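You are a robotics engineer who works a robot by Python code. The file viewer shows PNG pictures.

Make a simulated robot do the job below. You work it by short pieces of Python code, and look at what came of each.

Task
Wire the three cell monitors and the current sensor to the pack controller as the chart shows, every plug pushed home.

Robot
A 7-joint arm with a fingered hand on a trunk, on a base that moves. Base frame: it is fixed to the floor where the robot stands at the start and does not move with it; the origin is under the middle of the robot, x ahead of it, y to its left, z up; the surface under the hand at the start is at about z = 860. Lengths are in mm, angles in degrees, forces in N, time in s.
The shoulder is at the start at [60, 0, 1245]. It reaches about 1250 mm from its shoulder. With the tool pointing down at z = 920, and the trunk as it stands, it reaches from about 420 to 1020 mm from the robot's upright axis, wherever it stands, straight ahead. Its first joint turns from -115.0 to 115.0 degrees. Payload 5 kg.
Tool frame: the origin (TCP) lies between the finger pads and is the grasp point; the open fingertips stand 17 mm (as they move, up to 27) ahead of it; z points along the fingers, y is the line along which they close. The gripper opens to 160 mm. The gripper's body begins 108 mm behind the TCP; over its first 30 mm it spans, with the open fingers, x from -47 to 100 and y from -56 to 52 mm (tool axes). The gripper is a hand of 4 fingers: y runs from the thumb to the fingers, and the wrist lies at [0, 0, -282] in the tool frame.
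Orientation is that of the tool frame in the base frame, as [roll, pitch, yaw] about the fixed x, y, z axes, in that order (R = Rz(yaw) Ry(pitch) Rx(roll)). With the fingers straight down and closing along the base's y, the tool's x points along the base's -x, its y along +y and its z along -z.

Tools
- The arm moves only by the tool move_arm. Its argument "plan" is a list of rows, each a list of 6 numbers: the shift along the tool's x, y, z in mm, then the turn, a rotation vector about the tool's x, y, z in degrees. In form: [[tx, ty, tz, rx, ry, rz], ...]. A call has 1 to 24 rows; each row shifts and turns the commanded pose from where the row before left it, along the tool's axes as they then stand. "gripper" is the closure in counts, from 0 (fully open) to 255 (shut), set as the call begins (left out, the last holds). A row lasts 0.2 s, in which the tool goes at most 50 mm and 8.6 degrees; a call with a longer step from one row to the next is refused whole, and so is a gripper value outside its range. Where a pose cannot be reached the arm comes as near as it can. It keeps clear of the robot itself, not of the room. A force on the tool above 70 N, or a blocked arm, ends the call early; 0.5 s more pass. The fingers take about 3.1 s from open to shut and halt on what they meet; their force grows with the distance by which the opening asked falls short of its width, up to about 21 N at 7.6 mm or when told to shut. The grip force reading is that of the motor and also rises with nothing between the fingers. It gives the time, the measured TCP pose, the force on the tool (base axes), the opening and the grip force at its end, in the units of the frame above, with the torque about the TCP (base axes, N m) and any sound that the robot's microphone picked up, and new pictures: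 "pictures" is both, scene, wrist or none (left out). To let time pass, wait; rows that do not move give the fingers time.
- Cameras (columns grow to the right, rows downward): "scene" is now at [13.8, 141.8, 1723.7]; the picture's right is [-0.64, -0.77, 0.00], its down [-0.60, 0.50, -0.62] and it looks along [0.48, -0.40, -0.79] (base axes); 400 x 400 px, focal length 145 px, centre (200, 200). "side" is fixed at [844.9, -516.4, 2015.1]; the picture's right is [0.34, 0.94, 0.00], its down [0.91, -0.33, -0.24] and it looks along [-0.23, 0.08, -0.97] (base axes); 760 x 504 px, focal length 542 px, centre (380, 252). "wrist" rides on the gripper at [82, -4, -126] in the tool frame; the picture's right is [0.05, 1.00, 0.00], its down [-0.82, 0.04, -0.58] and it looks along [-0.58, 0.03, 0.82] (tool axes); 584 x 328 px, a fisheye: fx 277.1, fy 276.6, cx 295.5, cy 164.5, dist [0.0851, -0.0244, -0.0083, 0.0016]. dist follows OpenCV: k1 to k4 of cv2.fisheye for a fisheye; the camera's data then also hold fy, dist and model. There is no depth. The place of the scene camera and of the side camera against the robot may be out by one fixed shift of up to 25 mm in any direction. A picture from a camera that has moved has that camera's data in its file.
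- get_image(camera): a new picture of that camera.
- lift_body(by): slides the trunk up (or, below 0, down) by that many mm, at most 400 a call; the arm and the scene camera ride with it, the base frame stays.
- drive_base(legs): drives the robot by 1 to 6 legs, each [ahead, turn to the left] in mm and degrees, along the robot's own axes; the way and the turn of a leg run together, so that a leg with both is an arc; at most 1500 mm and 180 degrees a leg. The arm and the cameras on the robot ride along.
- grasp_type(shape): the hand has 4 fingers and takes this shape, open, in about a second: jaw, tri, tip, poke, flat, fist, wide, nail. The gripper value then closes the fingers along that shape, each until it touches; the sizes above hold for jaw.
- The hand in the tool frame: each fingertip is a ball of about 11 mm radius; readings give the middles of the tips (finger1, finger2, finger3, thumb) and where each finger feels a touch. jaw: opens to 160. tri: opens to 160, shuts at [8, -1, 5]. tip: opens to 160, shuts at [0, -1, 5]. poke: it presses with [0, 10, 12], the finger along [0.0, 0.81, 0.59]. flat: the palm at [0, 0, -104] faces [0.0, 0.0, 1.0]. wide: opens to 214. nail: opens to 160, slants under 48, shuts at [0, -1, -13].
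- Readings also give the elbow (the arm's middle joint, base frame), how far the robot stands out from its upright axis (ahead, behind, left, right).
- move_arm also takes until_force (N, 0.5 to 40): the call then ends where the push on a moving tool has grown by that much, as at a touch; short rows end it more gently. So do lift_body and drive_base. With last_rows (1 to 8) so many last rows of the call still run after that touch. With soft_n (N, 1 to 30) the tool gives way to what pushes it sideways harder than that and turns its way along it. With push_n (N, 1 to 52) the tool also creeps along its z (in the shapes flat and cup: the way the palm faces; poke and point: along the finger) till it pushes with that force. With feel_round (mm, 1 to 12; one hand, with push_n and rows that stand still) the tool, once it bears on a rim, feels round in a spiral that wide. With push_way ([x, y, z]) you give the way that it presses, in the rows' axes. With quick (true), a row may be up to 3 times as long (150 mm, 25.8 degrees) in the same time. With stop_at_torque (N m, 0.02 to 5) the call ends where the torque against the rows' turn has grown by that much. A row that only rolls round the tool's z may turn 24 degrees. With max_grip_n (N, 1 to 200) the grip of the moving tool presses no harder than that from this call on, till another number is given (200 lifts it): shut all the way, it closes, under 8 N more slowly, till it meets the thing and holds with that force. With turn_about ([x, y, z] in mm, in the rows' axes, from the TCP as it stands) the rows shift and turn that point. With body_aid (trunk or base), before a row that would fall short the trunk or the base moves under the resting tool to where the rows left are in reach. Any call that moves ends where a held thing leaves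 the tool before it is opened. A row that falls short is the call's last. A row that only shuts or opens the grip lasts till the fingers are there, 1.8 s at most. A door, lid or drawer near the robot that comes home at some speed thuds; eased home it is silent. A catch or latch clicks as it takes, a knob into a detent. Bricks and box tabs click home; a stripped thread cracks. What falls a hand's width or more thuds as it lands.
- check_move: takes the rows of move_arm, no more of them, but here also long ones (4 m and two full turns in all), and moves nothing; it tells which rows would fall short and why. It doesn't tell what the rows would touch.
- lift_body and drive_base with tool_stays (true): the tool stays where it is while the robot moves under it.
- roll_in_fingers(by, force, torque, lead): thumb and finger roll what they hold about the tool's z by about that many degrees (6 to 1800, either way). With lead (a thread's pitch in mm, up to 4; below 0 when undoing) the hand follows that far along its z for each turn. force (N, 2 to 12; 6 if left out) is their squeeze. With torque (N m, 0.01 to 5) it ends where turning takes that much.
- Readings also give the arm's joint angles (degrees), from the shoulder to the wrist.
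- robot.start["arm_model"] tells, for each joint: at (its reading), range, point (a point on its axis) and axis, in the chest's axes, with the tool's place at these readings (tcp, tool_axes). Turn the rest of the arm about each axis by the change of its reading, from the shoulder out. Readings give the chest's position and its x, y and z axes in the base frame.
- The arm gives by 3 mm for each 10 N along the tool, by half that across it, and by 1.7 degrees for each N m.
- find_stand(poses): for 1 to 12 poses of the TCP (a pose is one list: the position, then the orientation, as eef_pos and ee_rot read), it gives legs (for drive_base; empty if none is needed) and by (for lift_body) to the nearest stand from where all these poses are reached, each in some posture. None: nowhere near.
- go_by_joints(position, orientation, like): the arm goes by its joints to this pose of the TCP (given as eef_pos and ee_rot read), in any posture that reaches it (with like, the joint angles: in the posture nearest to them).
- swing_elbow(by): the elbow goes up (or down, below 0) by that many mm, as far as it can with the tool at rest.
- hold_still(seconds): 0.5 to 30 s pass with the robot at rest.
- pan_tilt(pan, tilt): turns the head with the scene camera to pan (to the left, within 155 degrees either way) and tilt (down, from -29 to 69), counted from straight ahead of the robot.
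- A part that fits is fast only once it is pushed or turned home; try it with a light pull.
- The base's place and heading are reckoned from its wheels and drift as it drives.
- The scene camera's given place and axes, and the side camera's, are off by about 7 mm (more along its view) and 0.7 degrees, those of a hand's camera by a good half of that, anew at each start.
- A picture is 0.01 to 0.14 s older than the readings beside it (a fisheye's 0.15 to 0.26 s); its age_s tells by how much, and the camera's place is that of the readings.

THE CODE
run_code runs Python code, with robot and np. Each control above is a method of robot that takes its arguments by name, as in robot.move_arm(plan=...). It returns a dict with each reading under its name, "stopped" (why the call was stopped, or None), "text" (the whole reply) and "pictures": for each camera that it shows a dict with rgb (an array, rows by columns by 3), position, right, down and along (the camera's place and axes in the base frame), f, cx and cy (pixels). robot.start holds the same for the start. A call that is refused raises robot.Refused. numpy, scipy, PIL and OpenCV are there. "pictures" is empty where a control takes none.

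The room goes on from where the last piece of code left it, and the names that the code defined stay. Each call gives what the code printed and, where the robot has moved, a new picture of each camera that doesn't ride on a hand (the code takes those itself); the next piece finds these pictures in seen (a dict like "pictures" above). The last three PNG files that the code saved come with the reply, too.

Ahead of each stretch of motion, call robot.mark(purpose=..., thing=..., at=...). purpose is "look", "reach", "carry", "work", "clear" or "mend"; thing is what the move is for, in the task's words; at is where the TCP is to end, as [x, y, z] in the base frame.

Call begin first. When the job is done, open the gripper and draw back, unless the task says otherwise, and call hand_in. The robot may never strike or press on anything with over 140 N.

Request:
begin()

```text
The code runs in /workdir/runs/start0.
time: 0.0
eef_pos: [571.5, -260.4, 1128.1]
ee_rot: [-180.0, 0.0, 179.9]
ft_force: [-0.3, 0.1, 0.7]
moment: [-0.01, 0.02, 0.0]
width: 159.8
gripper_force: 0.0
shape: jaw
fingertips: [[30.3, 90.1, 7.4], [0.5, 90.2, 7.3], [-30.0, 89.7, 6.8], [-0.4, -92.2, 3.7]]
joint angles: [43.6, 21.2, 20.0, 113.8, -9.8, 46.7, -108.1]
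elbow: [225.6, -142.3, 1694.5]
trunk travel left (down, up): [-600.0, 390.0]
robot x, y, heading: [-1.1, 2.2, -0.2]
stands out: [637.0, 310.0, 350.0, 368.0]
chest position: [0.2, 0.2, 1245.9]
chest axes: [[1.0, 0.0, -0.0001], [0.0, 1.0, 0.0], [0.0001, 0.0, 1.0]]
head pan, tilt: [-39.7, 51.7]
at 0 s; pictures: scene, side
```

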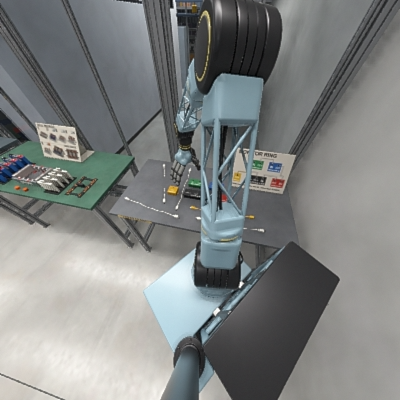

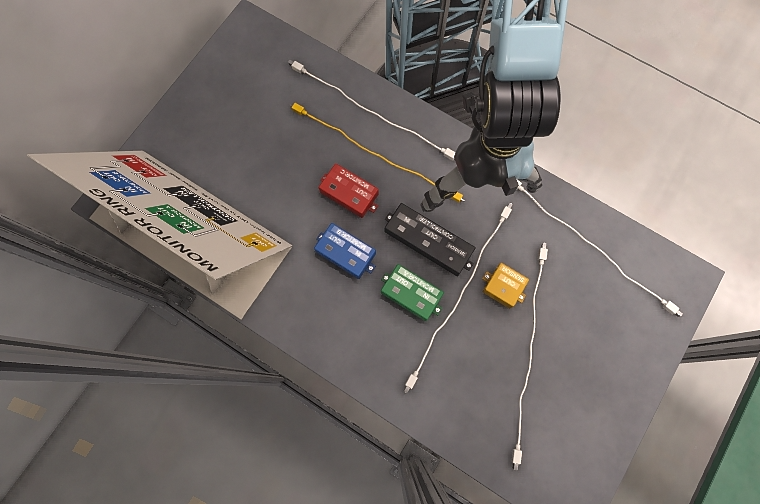

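```python
import numpy as np, cv2
from PIL import Image
print(robot.start.keys())
print(robot.start['text'])
print(robot.start['arm_model'])
def save(name, arr, box=None, s=1):
    a=arr
    if box is not None:
        x0,y0,x1,y1=box; a=a[y0:y1,x0:x1]
    im=Image.fromarray(np.ascontiguousarray(a).astype(np.uint8))
    if s!=1: im=im.resize((int(im.width*s),int(im.height*s)),Image.BICUBIC)
    im.save(name)
P=robot.start['pictures']
for k in P:
    print(k,{kk:vv for kk,vv in P[k].items() if kk!='rgb'})
w=robot.get_image(camera='wrist')
print(w.keys())
W0=w['pictures']['wrist']
print({kk:vv for kk,vv in W0.items() if kk!='rgb'})
save('a.png',P['side']['rgb'],(270,130,570,350),4)
save('b.png',P['scene']['rgb'],(215,135,315,215),9)
save('c.png',W0['rgb'],None,2)
```

```text
dict_keys(['stopped', 'text', 'time', 'eef_pos', 'ee_rot', 'ft_force', 'moment', 'width', 'gripper_force', 'shape', 'fingertips', 'joint angles', 'elbow', 'trunk travel left (down, up)', 'robot x, y, heading', 'stands out', 'chest position', 'chest axes', 'head pan, tilt', 'pictures', 'arm_model'])
time: 0.0
eef_pos: [571.5, -260.4, 1128.1]
ee_rot: [-180.0, 0.0, 179.9]
ft_force: [-0.3, 0.1, 0.7]
moment: [-0.01, 0.02, 0.0]
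width: 159.8
gripper_force: 0.0
shape: jaw
fingertips: [[30.3, 90.1, 7.4], [0.5, 90.2, 7.3], [-30.0, 89.7, 6.8], [-0.4, -92.2, 3.7]]
joint angles: [43.6, 21.2, 20.0, 113.8, -9.8, 46.7, -108.1]
elbow: [225.6, -142.3, 1694.5]
trunk travel left (down, up): [-600.0, 390.0]
robot x, y, heading: [-1.1, 2.2, -0.2]
stands out: [637.0, 310.0, 350.0, 368.0]
chest position: [0.2, 0.2, 1245.9]
chest axes: [[1.0, 0.0, -0.0001], [0.0, 1.0, 0.0], [0.0001, 0.0, 1.0]]
head pan, tilt: [-39.7, 51.7]
{'at': [43.58, 21.17, 20.0, 113.76, -9.81, 46.66, -108.06], 'range': [[-112.0, 112.0], [-18.0, 155.0], [-147.0, 147.0], [2.0, 147.0], [-164.0, 164.0], [-115.0, 115.0], [-172.0, 172.0]], 'point': [[59.9, 0.1, -99.9], [59.9, 0.1, 0.1], [99.1, -37.2, 139.7], [228.1, -139.6, 450.9], [355.6, -188.9, 380.7], [572.2, -259.7, 165.7], [572.2, -259.7, 95.7]], 'axis': [[0.0001, 0.0, -1.0], [0.6894, 0.7244, 0.0], [0.2616, -0.2489, 0.9325], [0.4167, 0.9006, 0.1235], [0.6914, -0.2258, -0.6863], [0.3101, 0.9507, -0.0004], [0.0, -0.0004, -1.0]], 'slides': [False, False, False, False, False, False, False], 'tcp': [572.2, -259.8, -116.0], 'tool_axes': [[-1.0, 0.0, 0.0], [0.0, 1.0, -0.0004], [0.0, -0.0004, -1.0]]}
scene {'position': array([  13.8,  141.8, 1723.7]), 'right': array([-0.639 , -0.7692,  0.    ]), 'down': array([-0.604 ,  0.5017, -0.6192]), 'along': array([ 0.4763, -0.3957, -0.7852]), 'f': 144.7, 'cx': 200.0, 'cy': 200.0, 'age_s': 0.038}
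wrist {'position': array([ 489.2, -263.4, 1254.8]), 'right': array([-5.210e-02,  9.987e-01, -7.000e-04]), 'down': array([0.8152, 0.0429, 0.5775]), 'along': array([ 0.5767,  0.0295, -0.8163]), 'f': 277.1, 'cx': 295.5, 'cy': 164.5, 'fy': 276.6, 'dist': array([ 0.0851, -0.0244, -0.0083,  0.0016]), 'model': 'fisheye', 'age_s': 0.214}
side {'position': array([ 844.9, -516.4, 2015.1]), 'right': array([0.3382, 0.9411, 0.    ]), 'down': array([ 0.9137, -0.3283, -0.2394]), 'along': array([-0.2253,  0.0809, -0.9709]), 'f': 542.0, 'cx': 380.0, 'cy': 252.0, 'age_s': 0.063}
dict_keys(['stopped', 'text', 'taken', 'pictures'])
{'position': array([ 489.2, -263.4, 1254.8]), 'right': array([-5.210e-02,  9.987e-01, -7.000e-04]), 'down': array([0.8152, 0.0429, 0.5775]), 'along': array([ 0.5767,  0.0295, -0.8163]), 'f': 277.1, 'cx': 295.5, 'cy': 164.5, 'fy': 276.6, 'dist': array([ 0.0851, -0.0244, -0.0083,  0.0016]), 'model': 'fisheye', 'age_s': 0.214}
at 0 s; pictures: a.png, b.png, c.png
```

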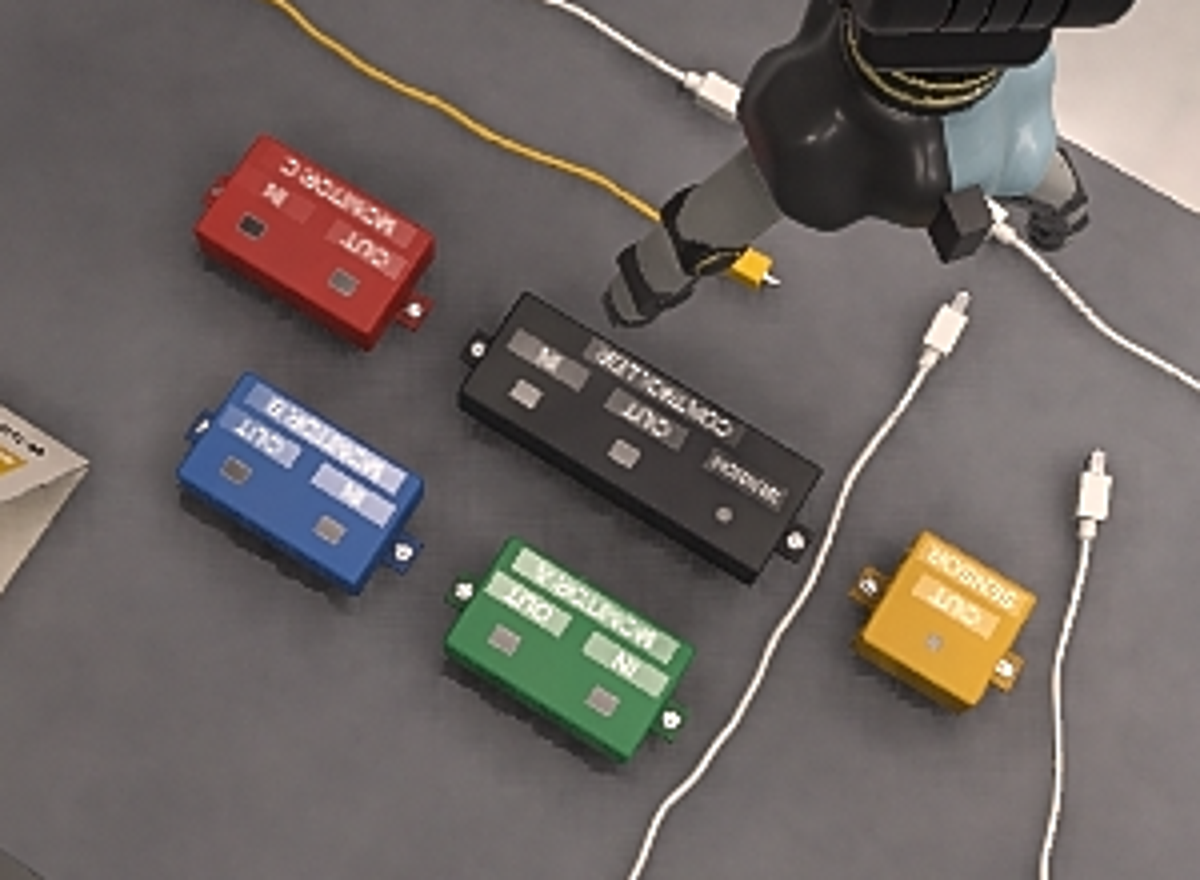

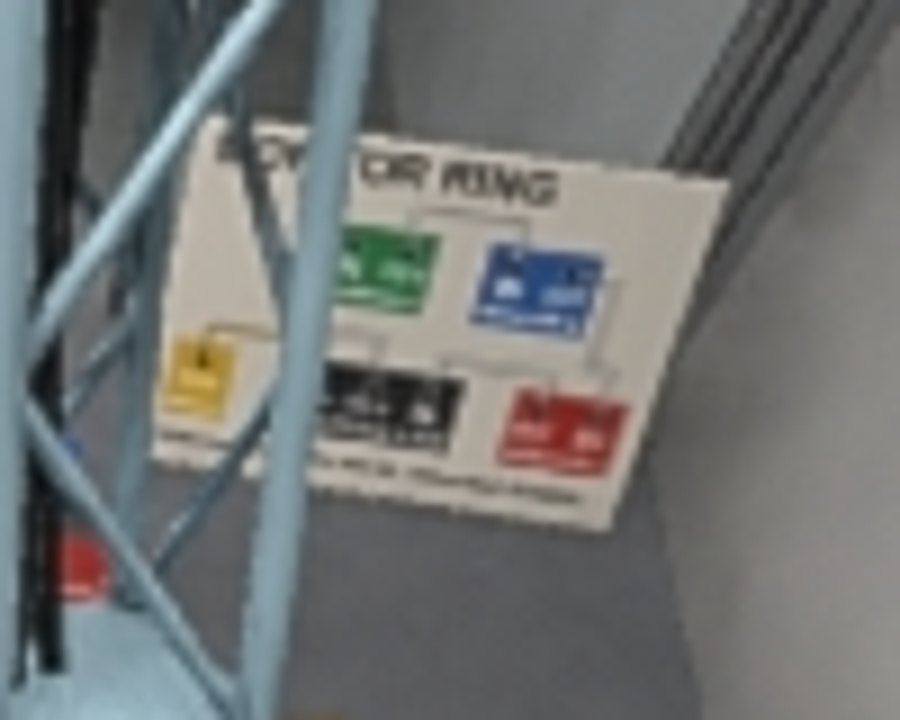

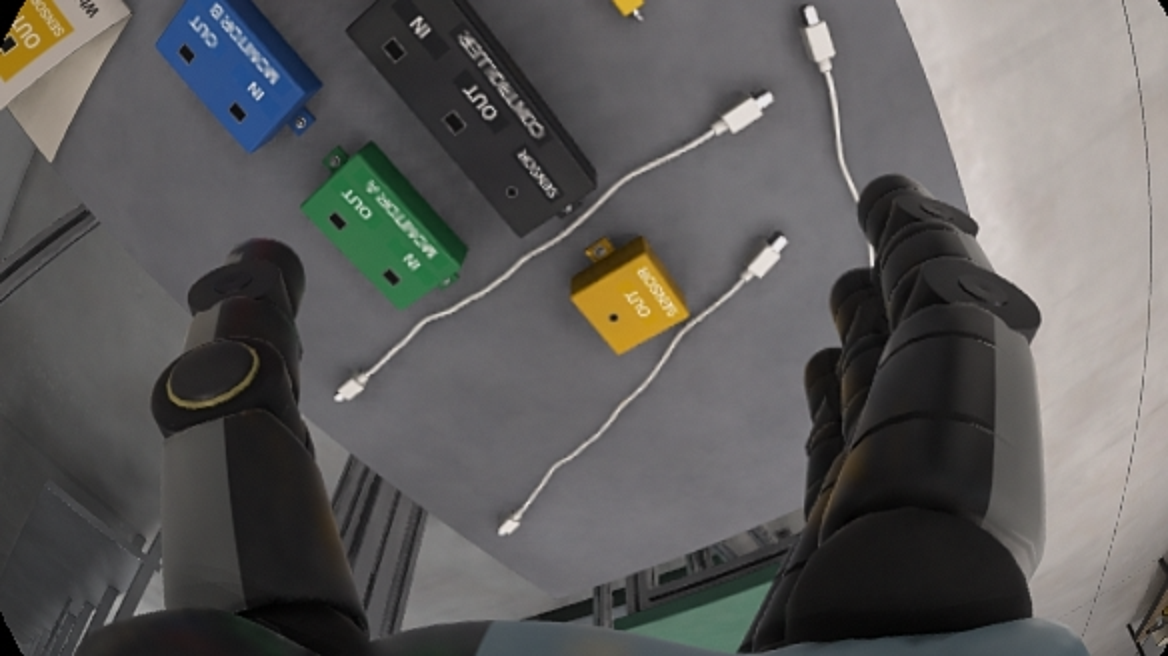

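```python
from scipy.spatial.transform import Rotation as Rot
def ray(c,u,v):
    if c.get('model')=='fisheye':
        K=np.array([[c['f'],0,c['cx']],[0,c['fy'],c['cy']],[0,0,1.]])
        p=cv2.fisheye.undistortPoints(np.array([[[u,v]]],float),K,np.array(c['dist'],float))[0,0]
        x,y=p
    else:
        x=(u-c['cx'])/c['f']; y=(v-c['cy'])/c['f']
    d=c['right']*x+c['down']*y+c['along']
    return d/np.linalg.norm(d)
def onz(c,u,v,z):
    d=ray(c,u,v); p=c['position']
    return p+d*(z-p[2])/d[2]
def proj(c,X):
    X=np.asarray(X,float); D=X-c['position']
    x=D@c['right']; y=D@c['down']; z=D@c['along']
    if c.get('model')=='fisheye':
        r=np.hypot(x,y); th=np.arctan2(r,z); k=c['dist']
        td=th*(1+k[0]*th**2+k[1]*th**4+k[2]*th**6+k[3]*th**8)
        s=td/np.maximum(r,1e-9)
        return np.stack([c['cx']+c['f']*x*s,c['cy']+c['fy']*y*s],-1)
    return np.stack([c['cx']+c['f']*x/z,c['cy']+c['f']*y/z],-1)
def plane_view(c,o,ex,ey,w,h,s,rgb=None):
    # picture of plane: centre o, right ex, down ey, w x h mm, s px/mm
    us=(np.arange(int(w*s))-int(w*s)/2)/s; vs=(np.arange(int(h*s))-int(h*s)/2)/s
    U,V=np.meshgrid(us,vs)
    X=np.asarray(o,float)+U[...,None]*np.asarray(ex,float)+V[...,None]*np.asarray(ey,float)
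    p=proj(c,X).astype(np.float32)
    return cv2.remap(c['rgb'] if rgb is None else rgb,p[...,0],p[...,1],cv2.INTER_CUBIC)
def stack(cam,n=8):
    ims=[];c=None
    for i in range(n):
        c=robot.get_image(camera=cam)['pictures'][cam]; ims.append(c['rgb'].astype(float))
    c=dict(c); c['rgb']=np.clip(np.mean(ims,0),0,255).astype(np.uint8); return c
S0=stack('side',4)
print(np.abs(S0['rgb'].astype(int)-P['side']['rgb']).mean())
src=np.float32([[217,279],[27,155],[143,151],[291,245]])
dst=np.float32([[0,0],[1100,0],[1100,800],[0,800]])
H=cv2.getPerspectiveTransform(src,dst)
save('a.png',cv2.warpPerspective(S0['rgb'],H,(1100,850),flags=cv2.INTER_CUBIC))
save('b.png',plane_view(S0,[550,-450,860],[0,-1,0],[-1,0,0],1300,1000,1.0))
save('c.png',W0['rgb'],(220,0,450,130),6)
```

```text
0.7090817321080479
at 0 s; pictures: a.png, b.png, c.png
```

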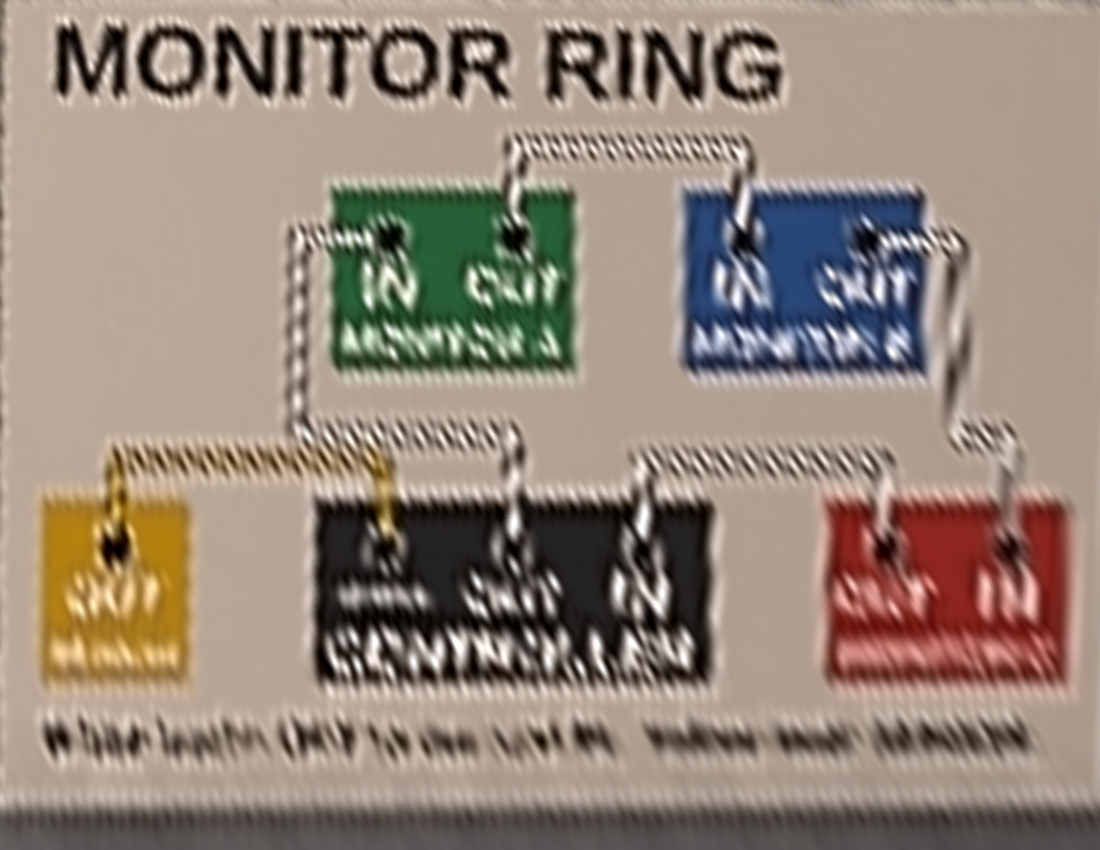

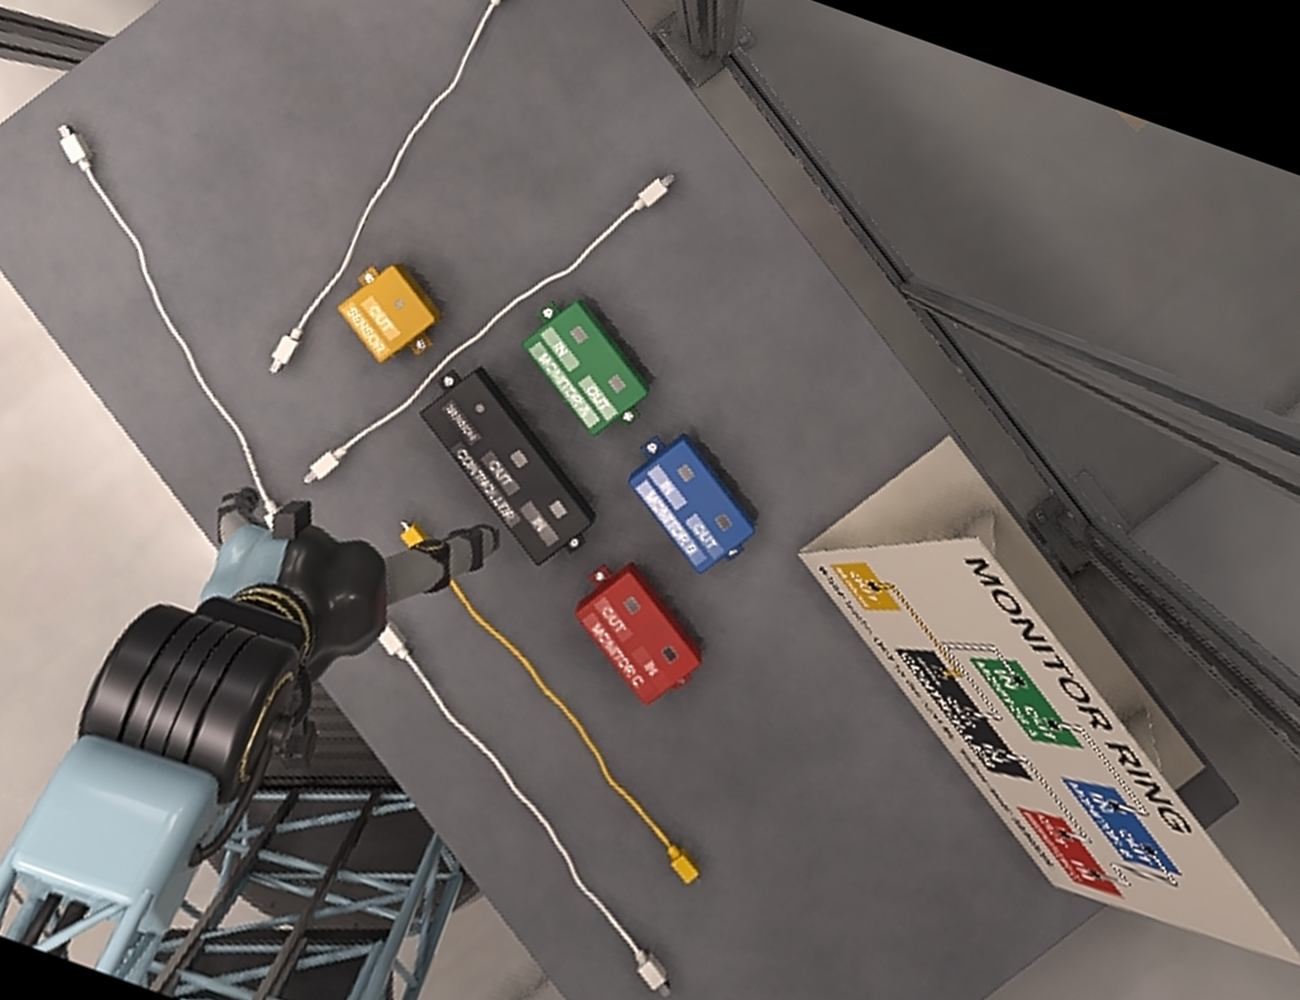

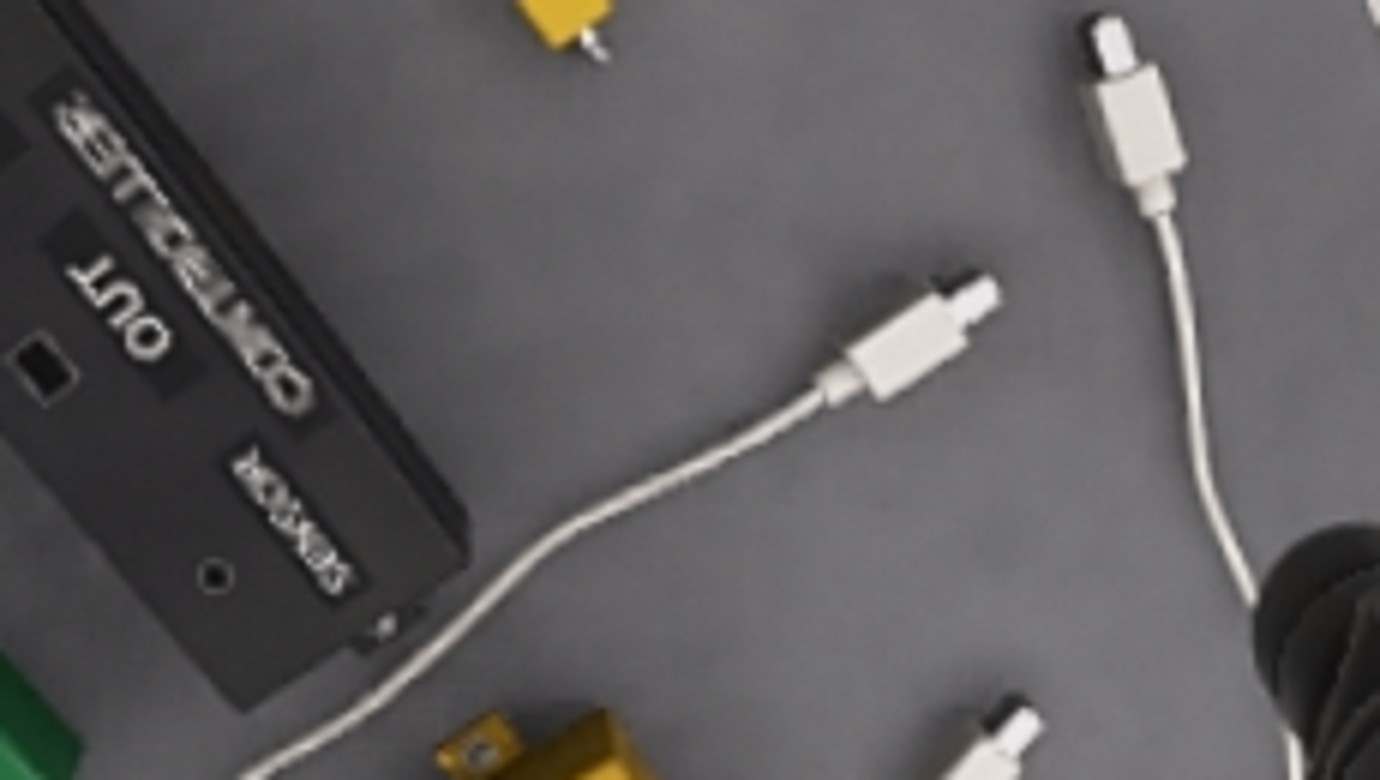

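```python
W0=stack('wrist',6)
def tri(obs):
    A=np.zeros((3,3));b=np.zeros(3)
    for c,u,v in obs:
        d=ray(c,u,v);M=np.eye(3)-np.outer(d,d);A+=M;b+=M@c['position']
    X=np.linalg.solve(A,b)
    return X,[np.round(proj(c,X)-[u,v],2) for c,u,v in obs]
sd=lambda x,y:(270+(x+.5)/4-.5,130+(y+.5)/4-.5)
wr=lambda x,y:((x+.5)/2-.5,(y+.5)/2-.5)
pts={'K_IN':((526,393),(394,49)),'K_OUT':((624,453),(455,122)),'K_S':((724,514),(511,192)),'A_IN':((601,701),(391,277)),'A_OUT':((504,640),(338,220)),'B_IN':((330,529),(238,112)),'B_OUT':((235,470),(187,54)),'S':((934,642),(614,318)),'plug':((946,328),(742,114)),'plug2':((1094,492),(765,261))}
for k,(a,b) in pts.items():
    X,e=tri([(S0,*sd(*a)),(W0,*wr(*b))]);print(k,X.round(1),e)
ang=np.radians(-52.5)
U=np.array([np.cos(ang),np.sin(ang),0]);V=np.array([-np.sin(ang),np.cos(ang),0]);Z=np.array([0,0,1.])
save('a.png',plane_view(S0,U*620+V*230+Z*860,-V,-U,1300,750,1.1))
save('b.png',plane_view(W0,[610,-300,895],-V,-U,330,240,4))
save('c.png',plane_view(W0,[640,-110,868],-V,-U,200,200,5))
```

```text
K_IN [ 541.9 -372.6  907.9] [array([-5.69, -3.55]), array([7.81, 8.4 ])]
K_OUT [ 590.2 -336.3  898.5] [array([-6.55, -2.39]), array([8.75, 7.13])]
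K_S [ 640.  -299.3  891.6] [array([-7.22, -1.2 ]), array([9.29, 5.88])]
A_IN [ 710.8 -395.4  895.4] [array([-6.94, -2.  ]), array([7.99, 5.28])]
A_OUT [ 662.6 -430.5  897.7] [array([-6.43, -2.84]), array([7.77, 6.05])]
B_IN [ 576.4 -493.1  906.1] [array([-4.91, -3.92]), array([6.36, 6.79])]
B_OUT [ 530.5 -527.8  908.8] [array([-3.82, -3.97]), array([4.98, 6.36])]
S [ 745.3 -219.   882.5] [array([-6.67,  0.9 ]), array([7.87, 3.14])]
plug [ 579.8 -131.6  841.5] [array([-6.11,  1.79]), array([8.86, 2.64])]
plug2 [698.7 -92.9 849.6] [array([-5.27,  2.28]), array([7. , 1.5])]
at 0 s; pictures: a.png, b.png, c.png
```

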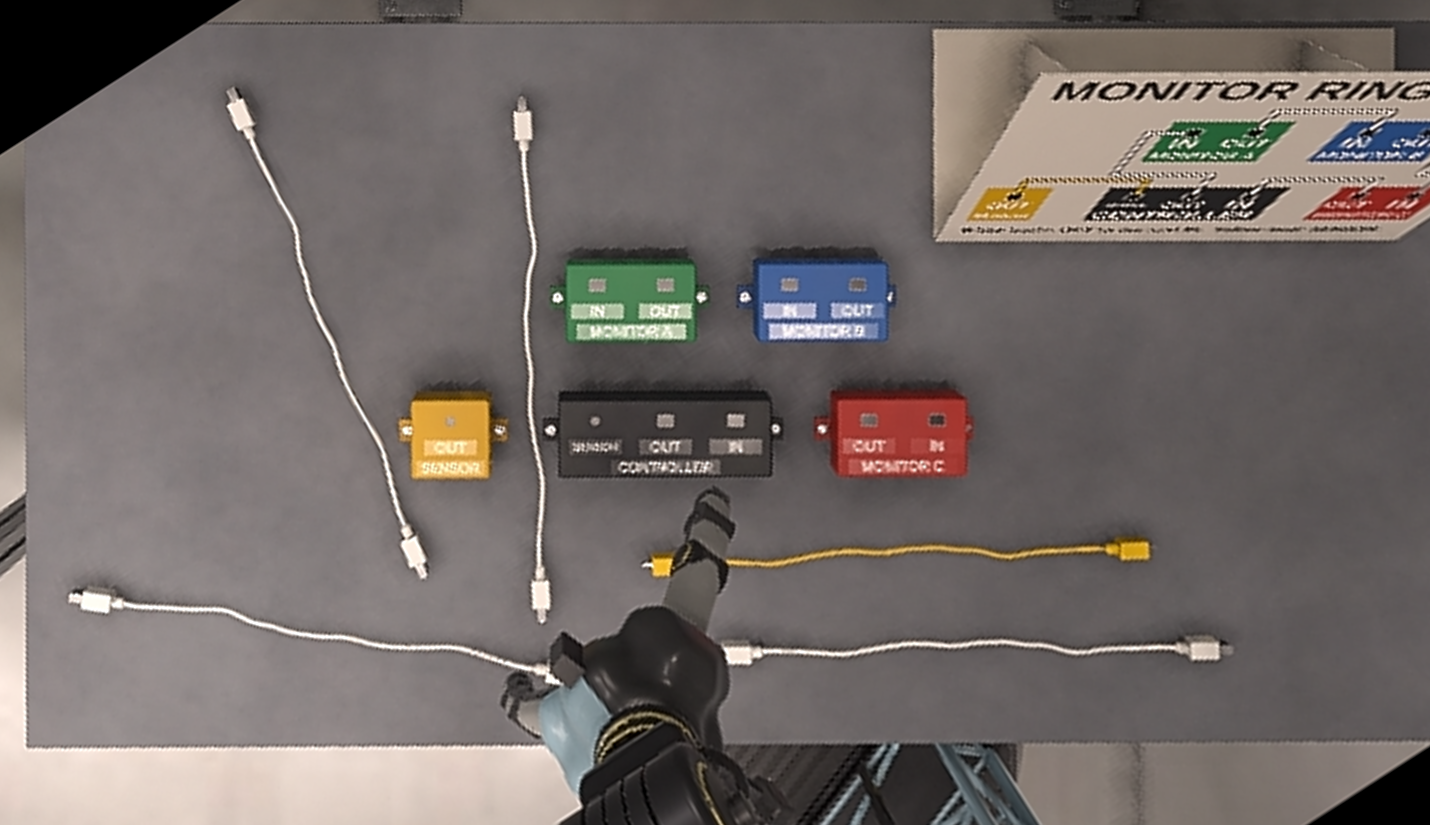

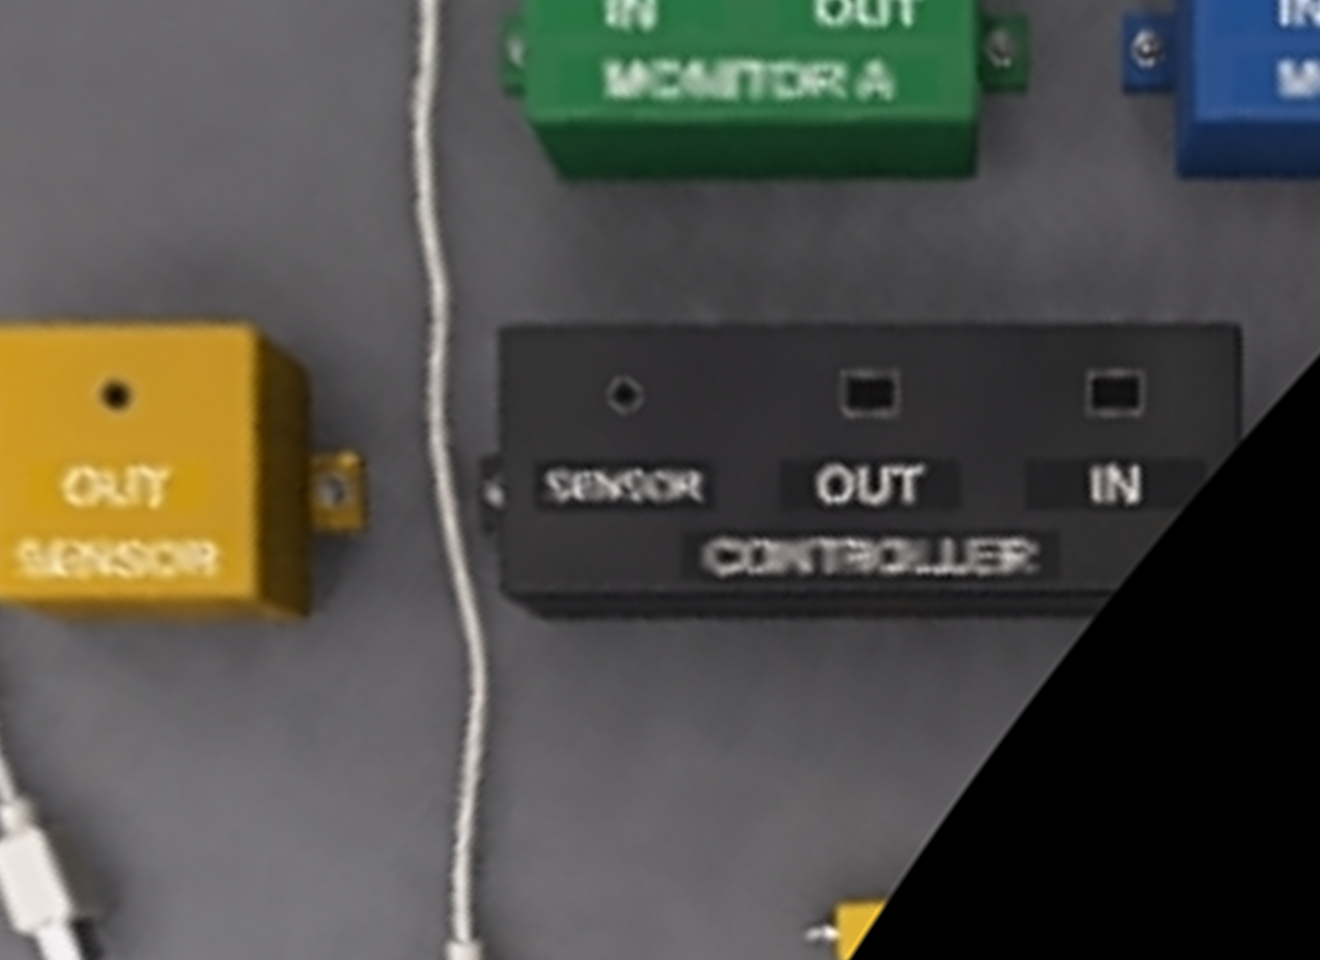

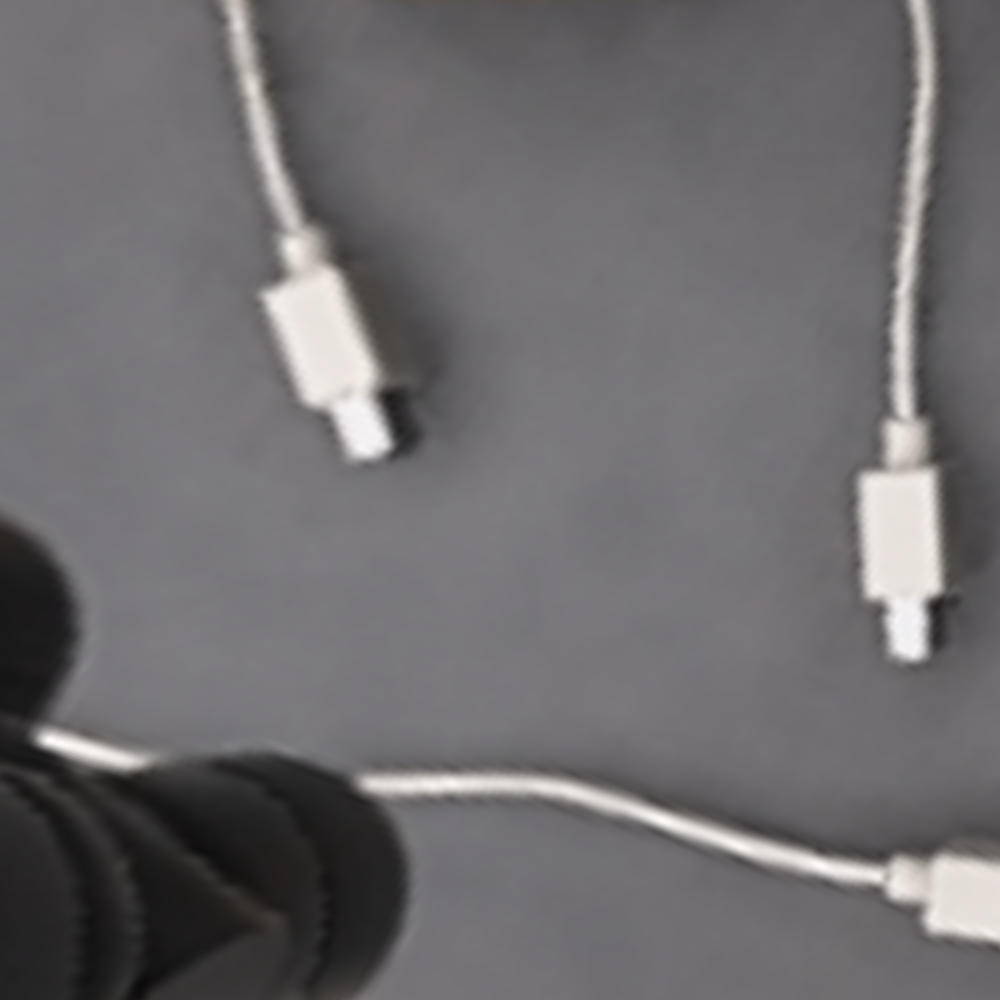

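```python
from scipy.optimize import least_squares
def adj(c,p):
    c=dict(c);R=Rot.from_rotvec(np.radians(p[3:6])).as_matrix()
    c['position']=c['position']+p[:3]
    for k in('right','down','along'):c[k]=R@c[k]
    return c
names=list(pts)
def res(p):
    c=adj(S0,p[:6]);r=[]
    for k in names:
        a,b=pts[k];z=p[6] if not k.startswith('plug') else 877
        r+=list((proj(c,onz(W0,*wr(*b),z))-sd(*a))/0.4)
    r+=list(p[:3]/15)+list(p[3:6]/0.5)
    return r
sol=least_squares(res,[0,0,0,0,0,0,895]);print(sol.x.round(2),np.round(sol.fun[:20]*.4,1))
SIDE=sol.x[:6].copy()
T=np.array([U,V,Z])  # base->table
Sc=adj(S0,SIDE)
for k in names:
    z=sol.x[6] if not k.startswith('plug') else 877
    print(k,(T@onz(W0,*wr(*pts[k][1]),z)).round(1))
for k,uv in {'C_OUT':sd(343,282),'C_IN':sd(252,226)}.items():print(k,(T@onz(Sc,*uv,sol.x[6])).round(1))
for k,uv in {'P4a':(449,153),'P4b':(297,66.5),'PYa':(456,196),'PYb':(298,107.5),'P3a':(673,308),'P1a':(517,456),'P2a':(411,382),'chartFL':(291,245)}.items():print(k,(T@onz(Sc,*uv,872)).round(1))
AM=robot.start['arm_model']
q0=np.array(AM['at']);PT=np.array(AM['point']);AX=np.array(AM['axis']);AX/=np.linalg.norm(AX,axis=1)[:,None];RG=np.array(AM['range'])
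def fk(q,chest=(0.2,0.2,1245.9),full=False):
    R=np.eye(3);t=np.zeros(3);ps=[];ax=[]
    for i in range(7):
        ps.append(R@PT[i]+t+chest);ax.append(R@AX[i])
        Ri=Rot.from_rotvec(AX[i]*np.radians(q[i]-q0[i])).as_matrix()
        t=R@(PT[i]-Ri@PT[i])+t;R=R@Ri
    p=R@np.array(AM['tcp'])+t+chest;Rt=R@np.array(AM['tool_axes']).T
    return (p,Rt,np.array(ps),np.array(ax)) if full else (p,Rt)
print(fk(q0))
```

```text
[-1.328e+01 -1.569e+01 -9.590e+00 -3.200e-01  2.900e-01  2.100e-01
  8.953e+02] [-0.1 -0.2  0.2 -0.2 -0.3  0.  -0.1  0.3  0.1 -0.4 -0.1  0.   0.4  0.2
  0.3  0.3 -0.5 -0.3  0.1  0.2]
K_IN [630.7 187.4 895.3]
K_OUT [630.3 249.2 895.3]
K_S [631.  310.1 895.3]
A_IN [750.3 308.8 895.3]
A_OUT [749.2 249.4 895.3]
B_IN [749.9 141.  895.3]
B_OUT [750.3  82.  895.3]
S [630.3 438.  895.3]
plug [470.7 356.9 877. ]
plug2 [508.1 470.7 877. ]
C_OUT [631.9  71.  895.3]
C_IN [631.9  11.5 895.3]
P4a [417.6 180.9 872. ]
P4b [ 422.9 -234.6  872. ]
PYa [497.1 247.1 872. ]
PYb [ 509.2 -171.2  872. ]
P3a [463.9 756.5 872. ]
P1a [896.2 626.8 872. ]
P2a [889.7 376.5 872. ]
chartFL [786.7   5.  872. ]
(array([ 572.4, -259.6, 1129.9]), array([[-1.e+00,  0.e+00,  0.e+00],
       [ 0.e+00,  1.e+00, -4.e-04],
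       [ 0.e+00, -4.e-04, -1.e+00]]))
at 0 s; pictures: none, as the robot has not moved
```

```python
def tb(u,v,z): return U*u+V*v+Z*z
def Rof(r): return Rot.from_euler('xyz',r['ee_rot'],degrees=True).as_matrix()
def eul(R): return Rot.from_matrix(R).as_euler('xyz',degrees=True)
def Rpick(a,th):
    a=np.array(a,float);a[2]=0;a/=np.linalg.norm(a);t=np.radians(th)
    z=np.cos(t)*a-np.sin(t)*Z;x=-np.sin(t)*a-np.cos(t)*Z
    return np.array([x,np.cross(z,x),z]).T
def Rins(h,th):
    t=np.radians(th);z=-np.cos(t)*Z+np.sin(t)*h;x=np.sin(t)*Z+np.cos(t)*h
    return np.array([x,np.cross(z,x),z]).T
def rows_of(poses,p,R):
    rows=[]
    for p2,R2 in poses:
        rows.append([float(v) for v in list(R.T@(p2-p))+list(np.degrees(Rot.from_matrix(R.T@R2).as_rotvec()))]);p,R=p2,R2
    return rows
robot.mark(purpose='reach',thing='white lead plug for monitor C IN',at=list(tb(418,181,873)))
last=robot.grasp_type(shape='tip')
print(last['text'])
p,R=np.array(last['eef_pos']),Rof(last)
seq=[(tb(418,181,950),Rpick(V,55)),(tb(418,181,873),Rpick(V,55)),(tb(450,150,980),Rpick(V,55)),(tb(630,12,960),Rins(-V,55)),(tb(630,12,910),Rins(-V,55))]
print(robot.check_move(plan=rows_of(seq,p,R))['text'])
W1=stack('wrist',2)
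save('a.png',W1['rgb'],None,2)
```

```text
time: 0.9
eef_pos: [571.5, -260.4, 1128.1]
ee_rot: [-180.0, 0.0, 179.9]
ft_force: [0.3, 0.3, 0.0]
moment: [0.0, 0.0, -0.01]
width: 159.8
gripper_force: 0.1
shape: tip
fingertips: [[29.8, 123.7, -13.4], [0.5, 90.2, 7.3], [-30.5, 123.7, -13.7], [-0.1, -92.7, 5.0]]
joint angles: [43.6, 21.2, 20.0, 113.8, -9.8, 46.7, -108.1]
elbow: [225.6, -142.3, 1694.5]
trunk travel left (down, up): [-600.0, 390.0]
robot x, y, heading: [-1.1, 2.2, -0.2]
stands out: [637.0, 310.0, 350.0, 368.0]
chest position: [0.2, 0.2, 1245.9]
chest axes: [[1.0, 0.0, -0.0001], [0.0, 1.0, 0.0], [0.0001, 0.0, 1.0]]
head pan, tilt: [-39.7, 51.7]
would fall short: row 3 (row 3: the arm would meet the robot's body; short by 26.0 mm and 0.0 degrees; another posture of the arm reaches the last pose; with body_aid the robot looks for a place from which the rows are in reach)
fingertips at the last pose, as now bent (base frame): [[314.0, -398.0, 943.0], [335.0, -425.0, 907.0], [341.0, -377.0, 894.0], [448.0, -568.0, 908.0]]
at 1 s; pictures: scene, side, a.png
```

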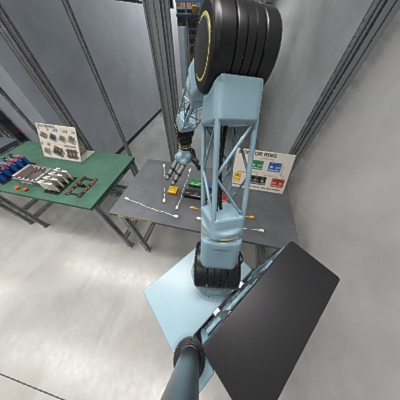

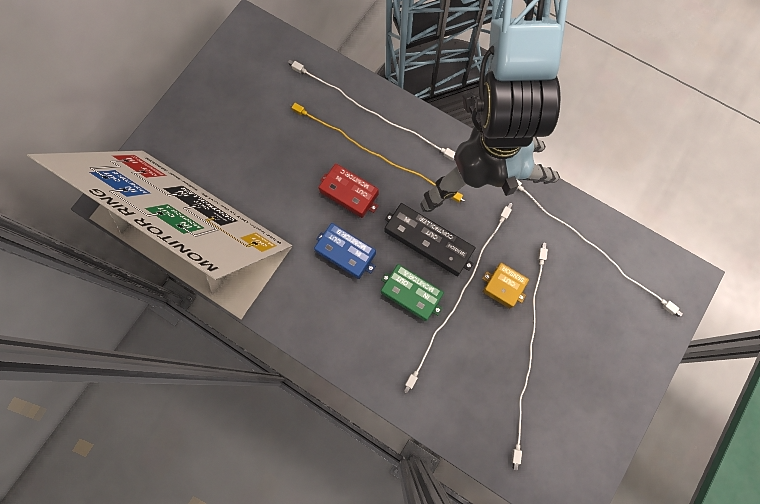

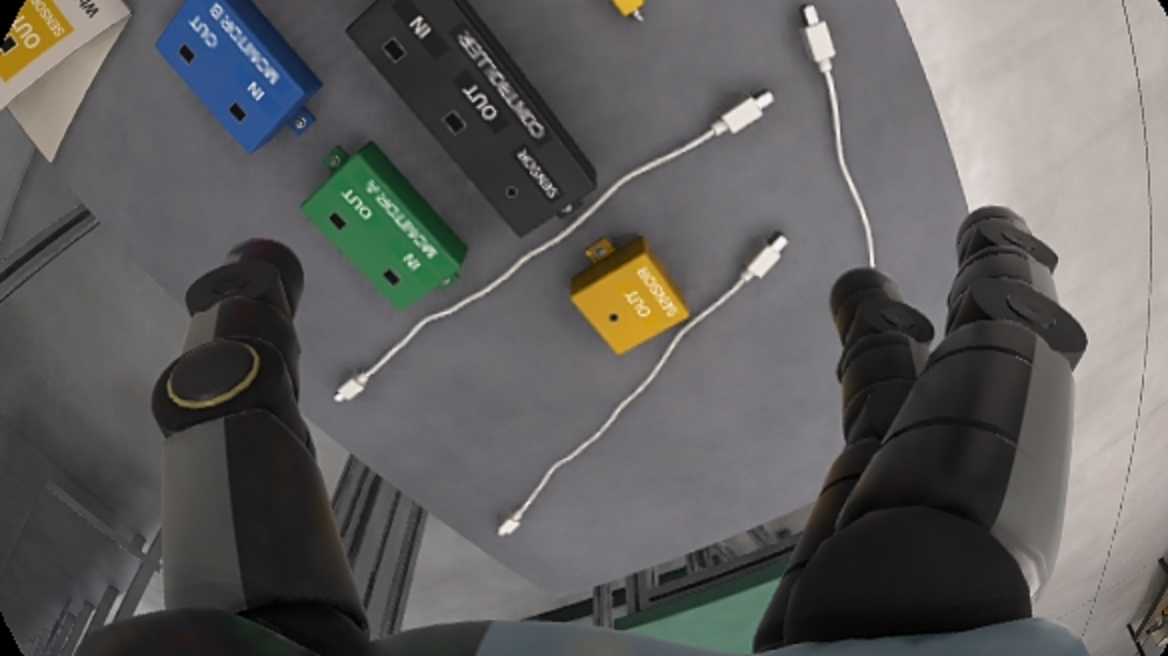

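```python
from scipy.spatial.transform import Slerp
def cur(): return np.array(last['eef_pos'],float),Rof(last)
def lerp(A,B,t):
    return (A[0]+(B[0]-A[0])*t, A[1]@Rot.from_rotvec(t*Rot.from_matrix(A[1].T@B[1]).as_rotvec()).as_matrix())
def dist(A,B,v,w): return max(np.linalg.norm(B[0]-A[0])/v,np.degrees(Rot.from_matrix(A[1].T@B[1]).magnitude())/w)
def path(wps,v=40,w=7.5,blend=.4,start=None,ease=True):
    W=[start or cur()]+[(np.array(p,float),R) for p,R in wps];D=[W[0]]
    for i in range(1,len(W)-1):
        a=lerp(W[i],W[i-1],blend);b=lerp(W[i],W[i+1],blend);s=D[-1]
        D+=[lerp(s,a,t) for t in np.linspace(0,1,21)[1:]]
        D+=[lerp(lerp(a,W[i],t),lerp(W[i],b,t),t) for t in np.linspace(0,1,31)[1:]]
    s=D[-1];D+=[lerp(s,W[-1],t) for t in np.linspace(0,1,21)[1:]]
    L=np.concatenate([[0],np.cumsum([dist(D[i],D[i+1],v,w)+1e-9 for i in range(len(D)-1)])])
    n=int(np.ceil(L[-1]+(1.0 if ease else 0)));n=max(n,1)
    st=np.ones(n)
    if ease and n>=3: st[0]=st[-1]=.5
    s=np.cumsum(st)/st.sum()*L[-1];out=[]
    for x in s:
        i=min(np.searchsorted(L,x),len(L)-1);i=max(i,1)
        out.append(lerp(D[i-1],D[i],min(1,(x-L[i-1])/(L[i]-L[i-1]))))
    return out
LOG=[]
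def show(r=None):
    r=r or last;R=Rof(r)
    print('t',r['time'],'uvz',(T@np.array(r['eef_pos'])).round(1),'rpy',r['ee_rot'],'F(uvz)',(T@np.array(r['ft_force'])).round(1),'M',(T@np.array(r['moment'])).round(2),'w',r['width'],'gf',r['gripper_force'],'q',np.round(r['joint angles']).astype(int).tolist(),'stop:',r['stopped'])
    known=('time','eef_pos','ee_rot','ft_force','moment','width','gripper_force','shape','fingertips','joint angles','elbow','trunk travel','robot x','stands out','chest','head pan')
    for l in r['text'].split('\n'):
        if l.strip() and not l.startswith(known):print('   >',l)
def mv(rows,**kw):
    global last
    last=robot.move_arm(plan=rows,**kw);LOG.append(last);return last
def go(wps,v=40,w=7.5,blend=.4,ease=True,tail=0,**kw):
    rows=rows_of(path(wps,v,w,blend,ease=ease),*cur())+[[0.]*6]*tail
    n=int(np.ceil(len(rows)/24));k=int(np.ceil(len(rows)/n))
    for i in range(0,len(rows),k):
        mv(rows[i:i+k],**kw)
        if last['stopped']:break
    show();return last
def chk(wps,v=120,w=25,blend=.4):
    ps=path(wps,v,w,blend,ease=False)
    while len(ps)>24:
        v*=1.2;w*=1.2;ps=path(wps,v,w,blend,ease=False)
    t=robot.check_move(plan=rows_of(ps,*cur()))['text'];print(len(ps),'rows:',t.split('fingertips at')[0].strip());return ps
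def pic(n=3):
    c=stack('wrist',n);c['tcp']=cur();c['tips']=np.array(last['fingertips']);PICS.append(c);return c
PICS=[];W0['tcp']=cur();PICS.append(W0)
ps=chk([(tb(440,200,1010),Rpick(V,75)),(tb(418,175,925),Rpick(V,53)),(tb(418,181,875),Rpick(V,53))],blend=.1)
ps=chk([(tb(418,175,925),Rpick(V,53)),(tb(418,181,875),Rpick(V,53)),(tb(440,170,930),Rpick(V,60)),(tb(540,90,990),Rpick(V,100)),(tb(630,12,950),Rins(-V,53)),(tb(630,12,910),Rins(-V,53))],blend=.1)
for i,(p,R) in enumerate(ps):print(i+1,(T@p).round())
```

```text
3 rows: every row is in reach
7 rows: every row is in reach
1 [ 496.  244. 1042.]
2 [438. 193. 955.]
3 [429. 175. 903.]
4 [486. 133. 957.]
5 [545.  86. 987.]
6 [596.  42. 965.]
7 [630.  12. 910.]
at 1 s; pictures: scene, side
```

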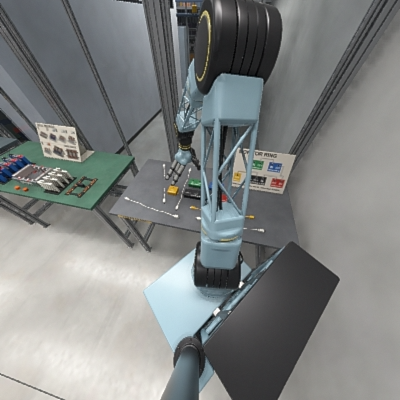

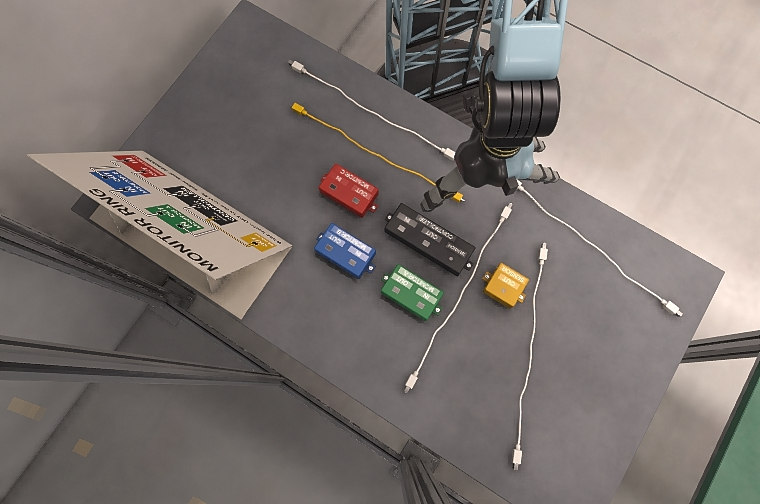

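```python
go([(tb(440,195,985),Rpick(V,75))],gripper=175)
c=pic();print(last['fingertips'])
save('a.png',c['rgb'],None,2)
save('b.png',plane_view(c,tb(430,230,878),-V,-U,300,200,4))
```

```text
t 2.8 uvz [439.7 195.8 985.9] rpy [180.0, 14.9, -142.4] F(uvz) [-1.3  1.  -0.8] M [-0.02 -0.02  0.  ] w 68.5 gf 0.1 q [76, 28, 38, 140, -10, 14, -159] stop: None
   > joints allow a turn about the tool's z of: [360.0, -70.0]
[[29.8, 120.6, -10.0], [0.2, 38.7, 6.1], [-29.6, 120.1, -11.4], [0.2, -53.1, 4.8]]
at 3 s; pictures: scene, side, a.png, b.png
```

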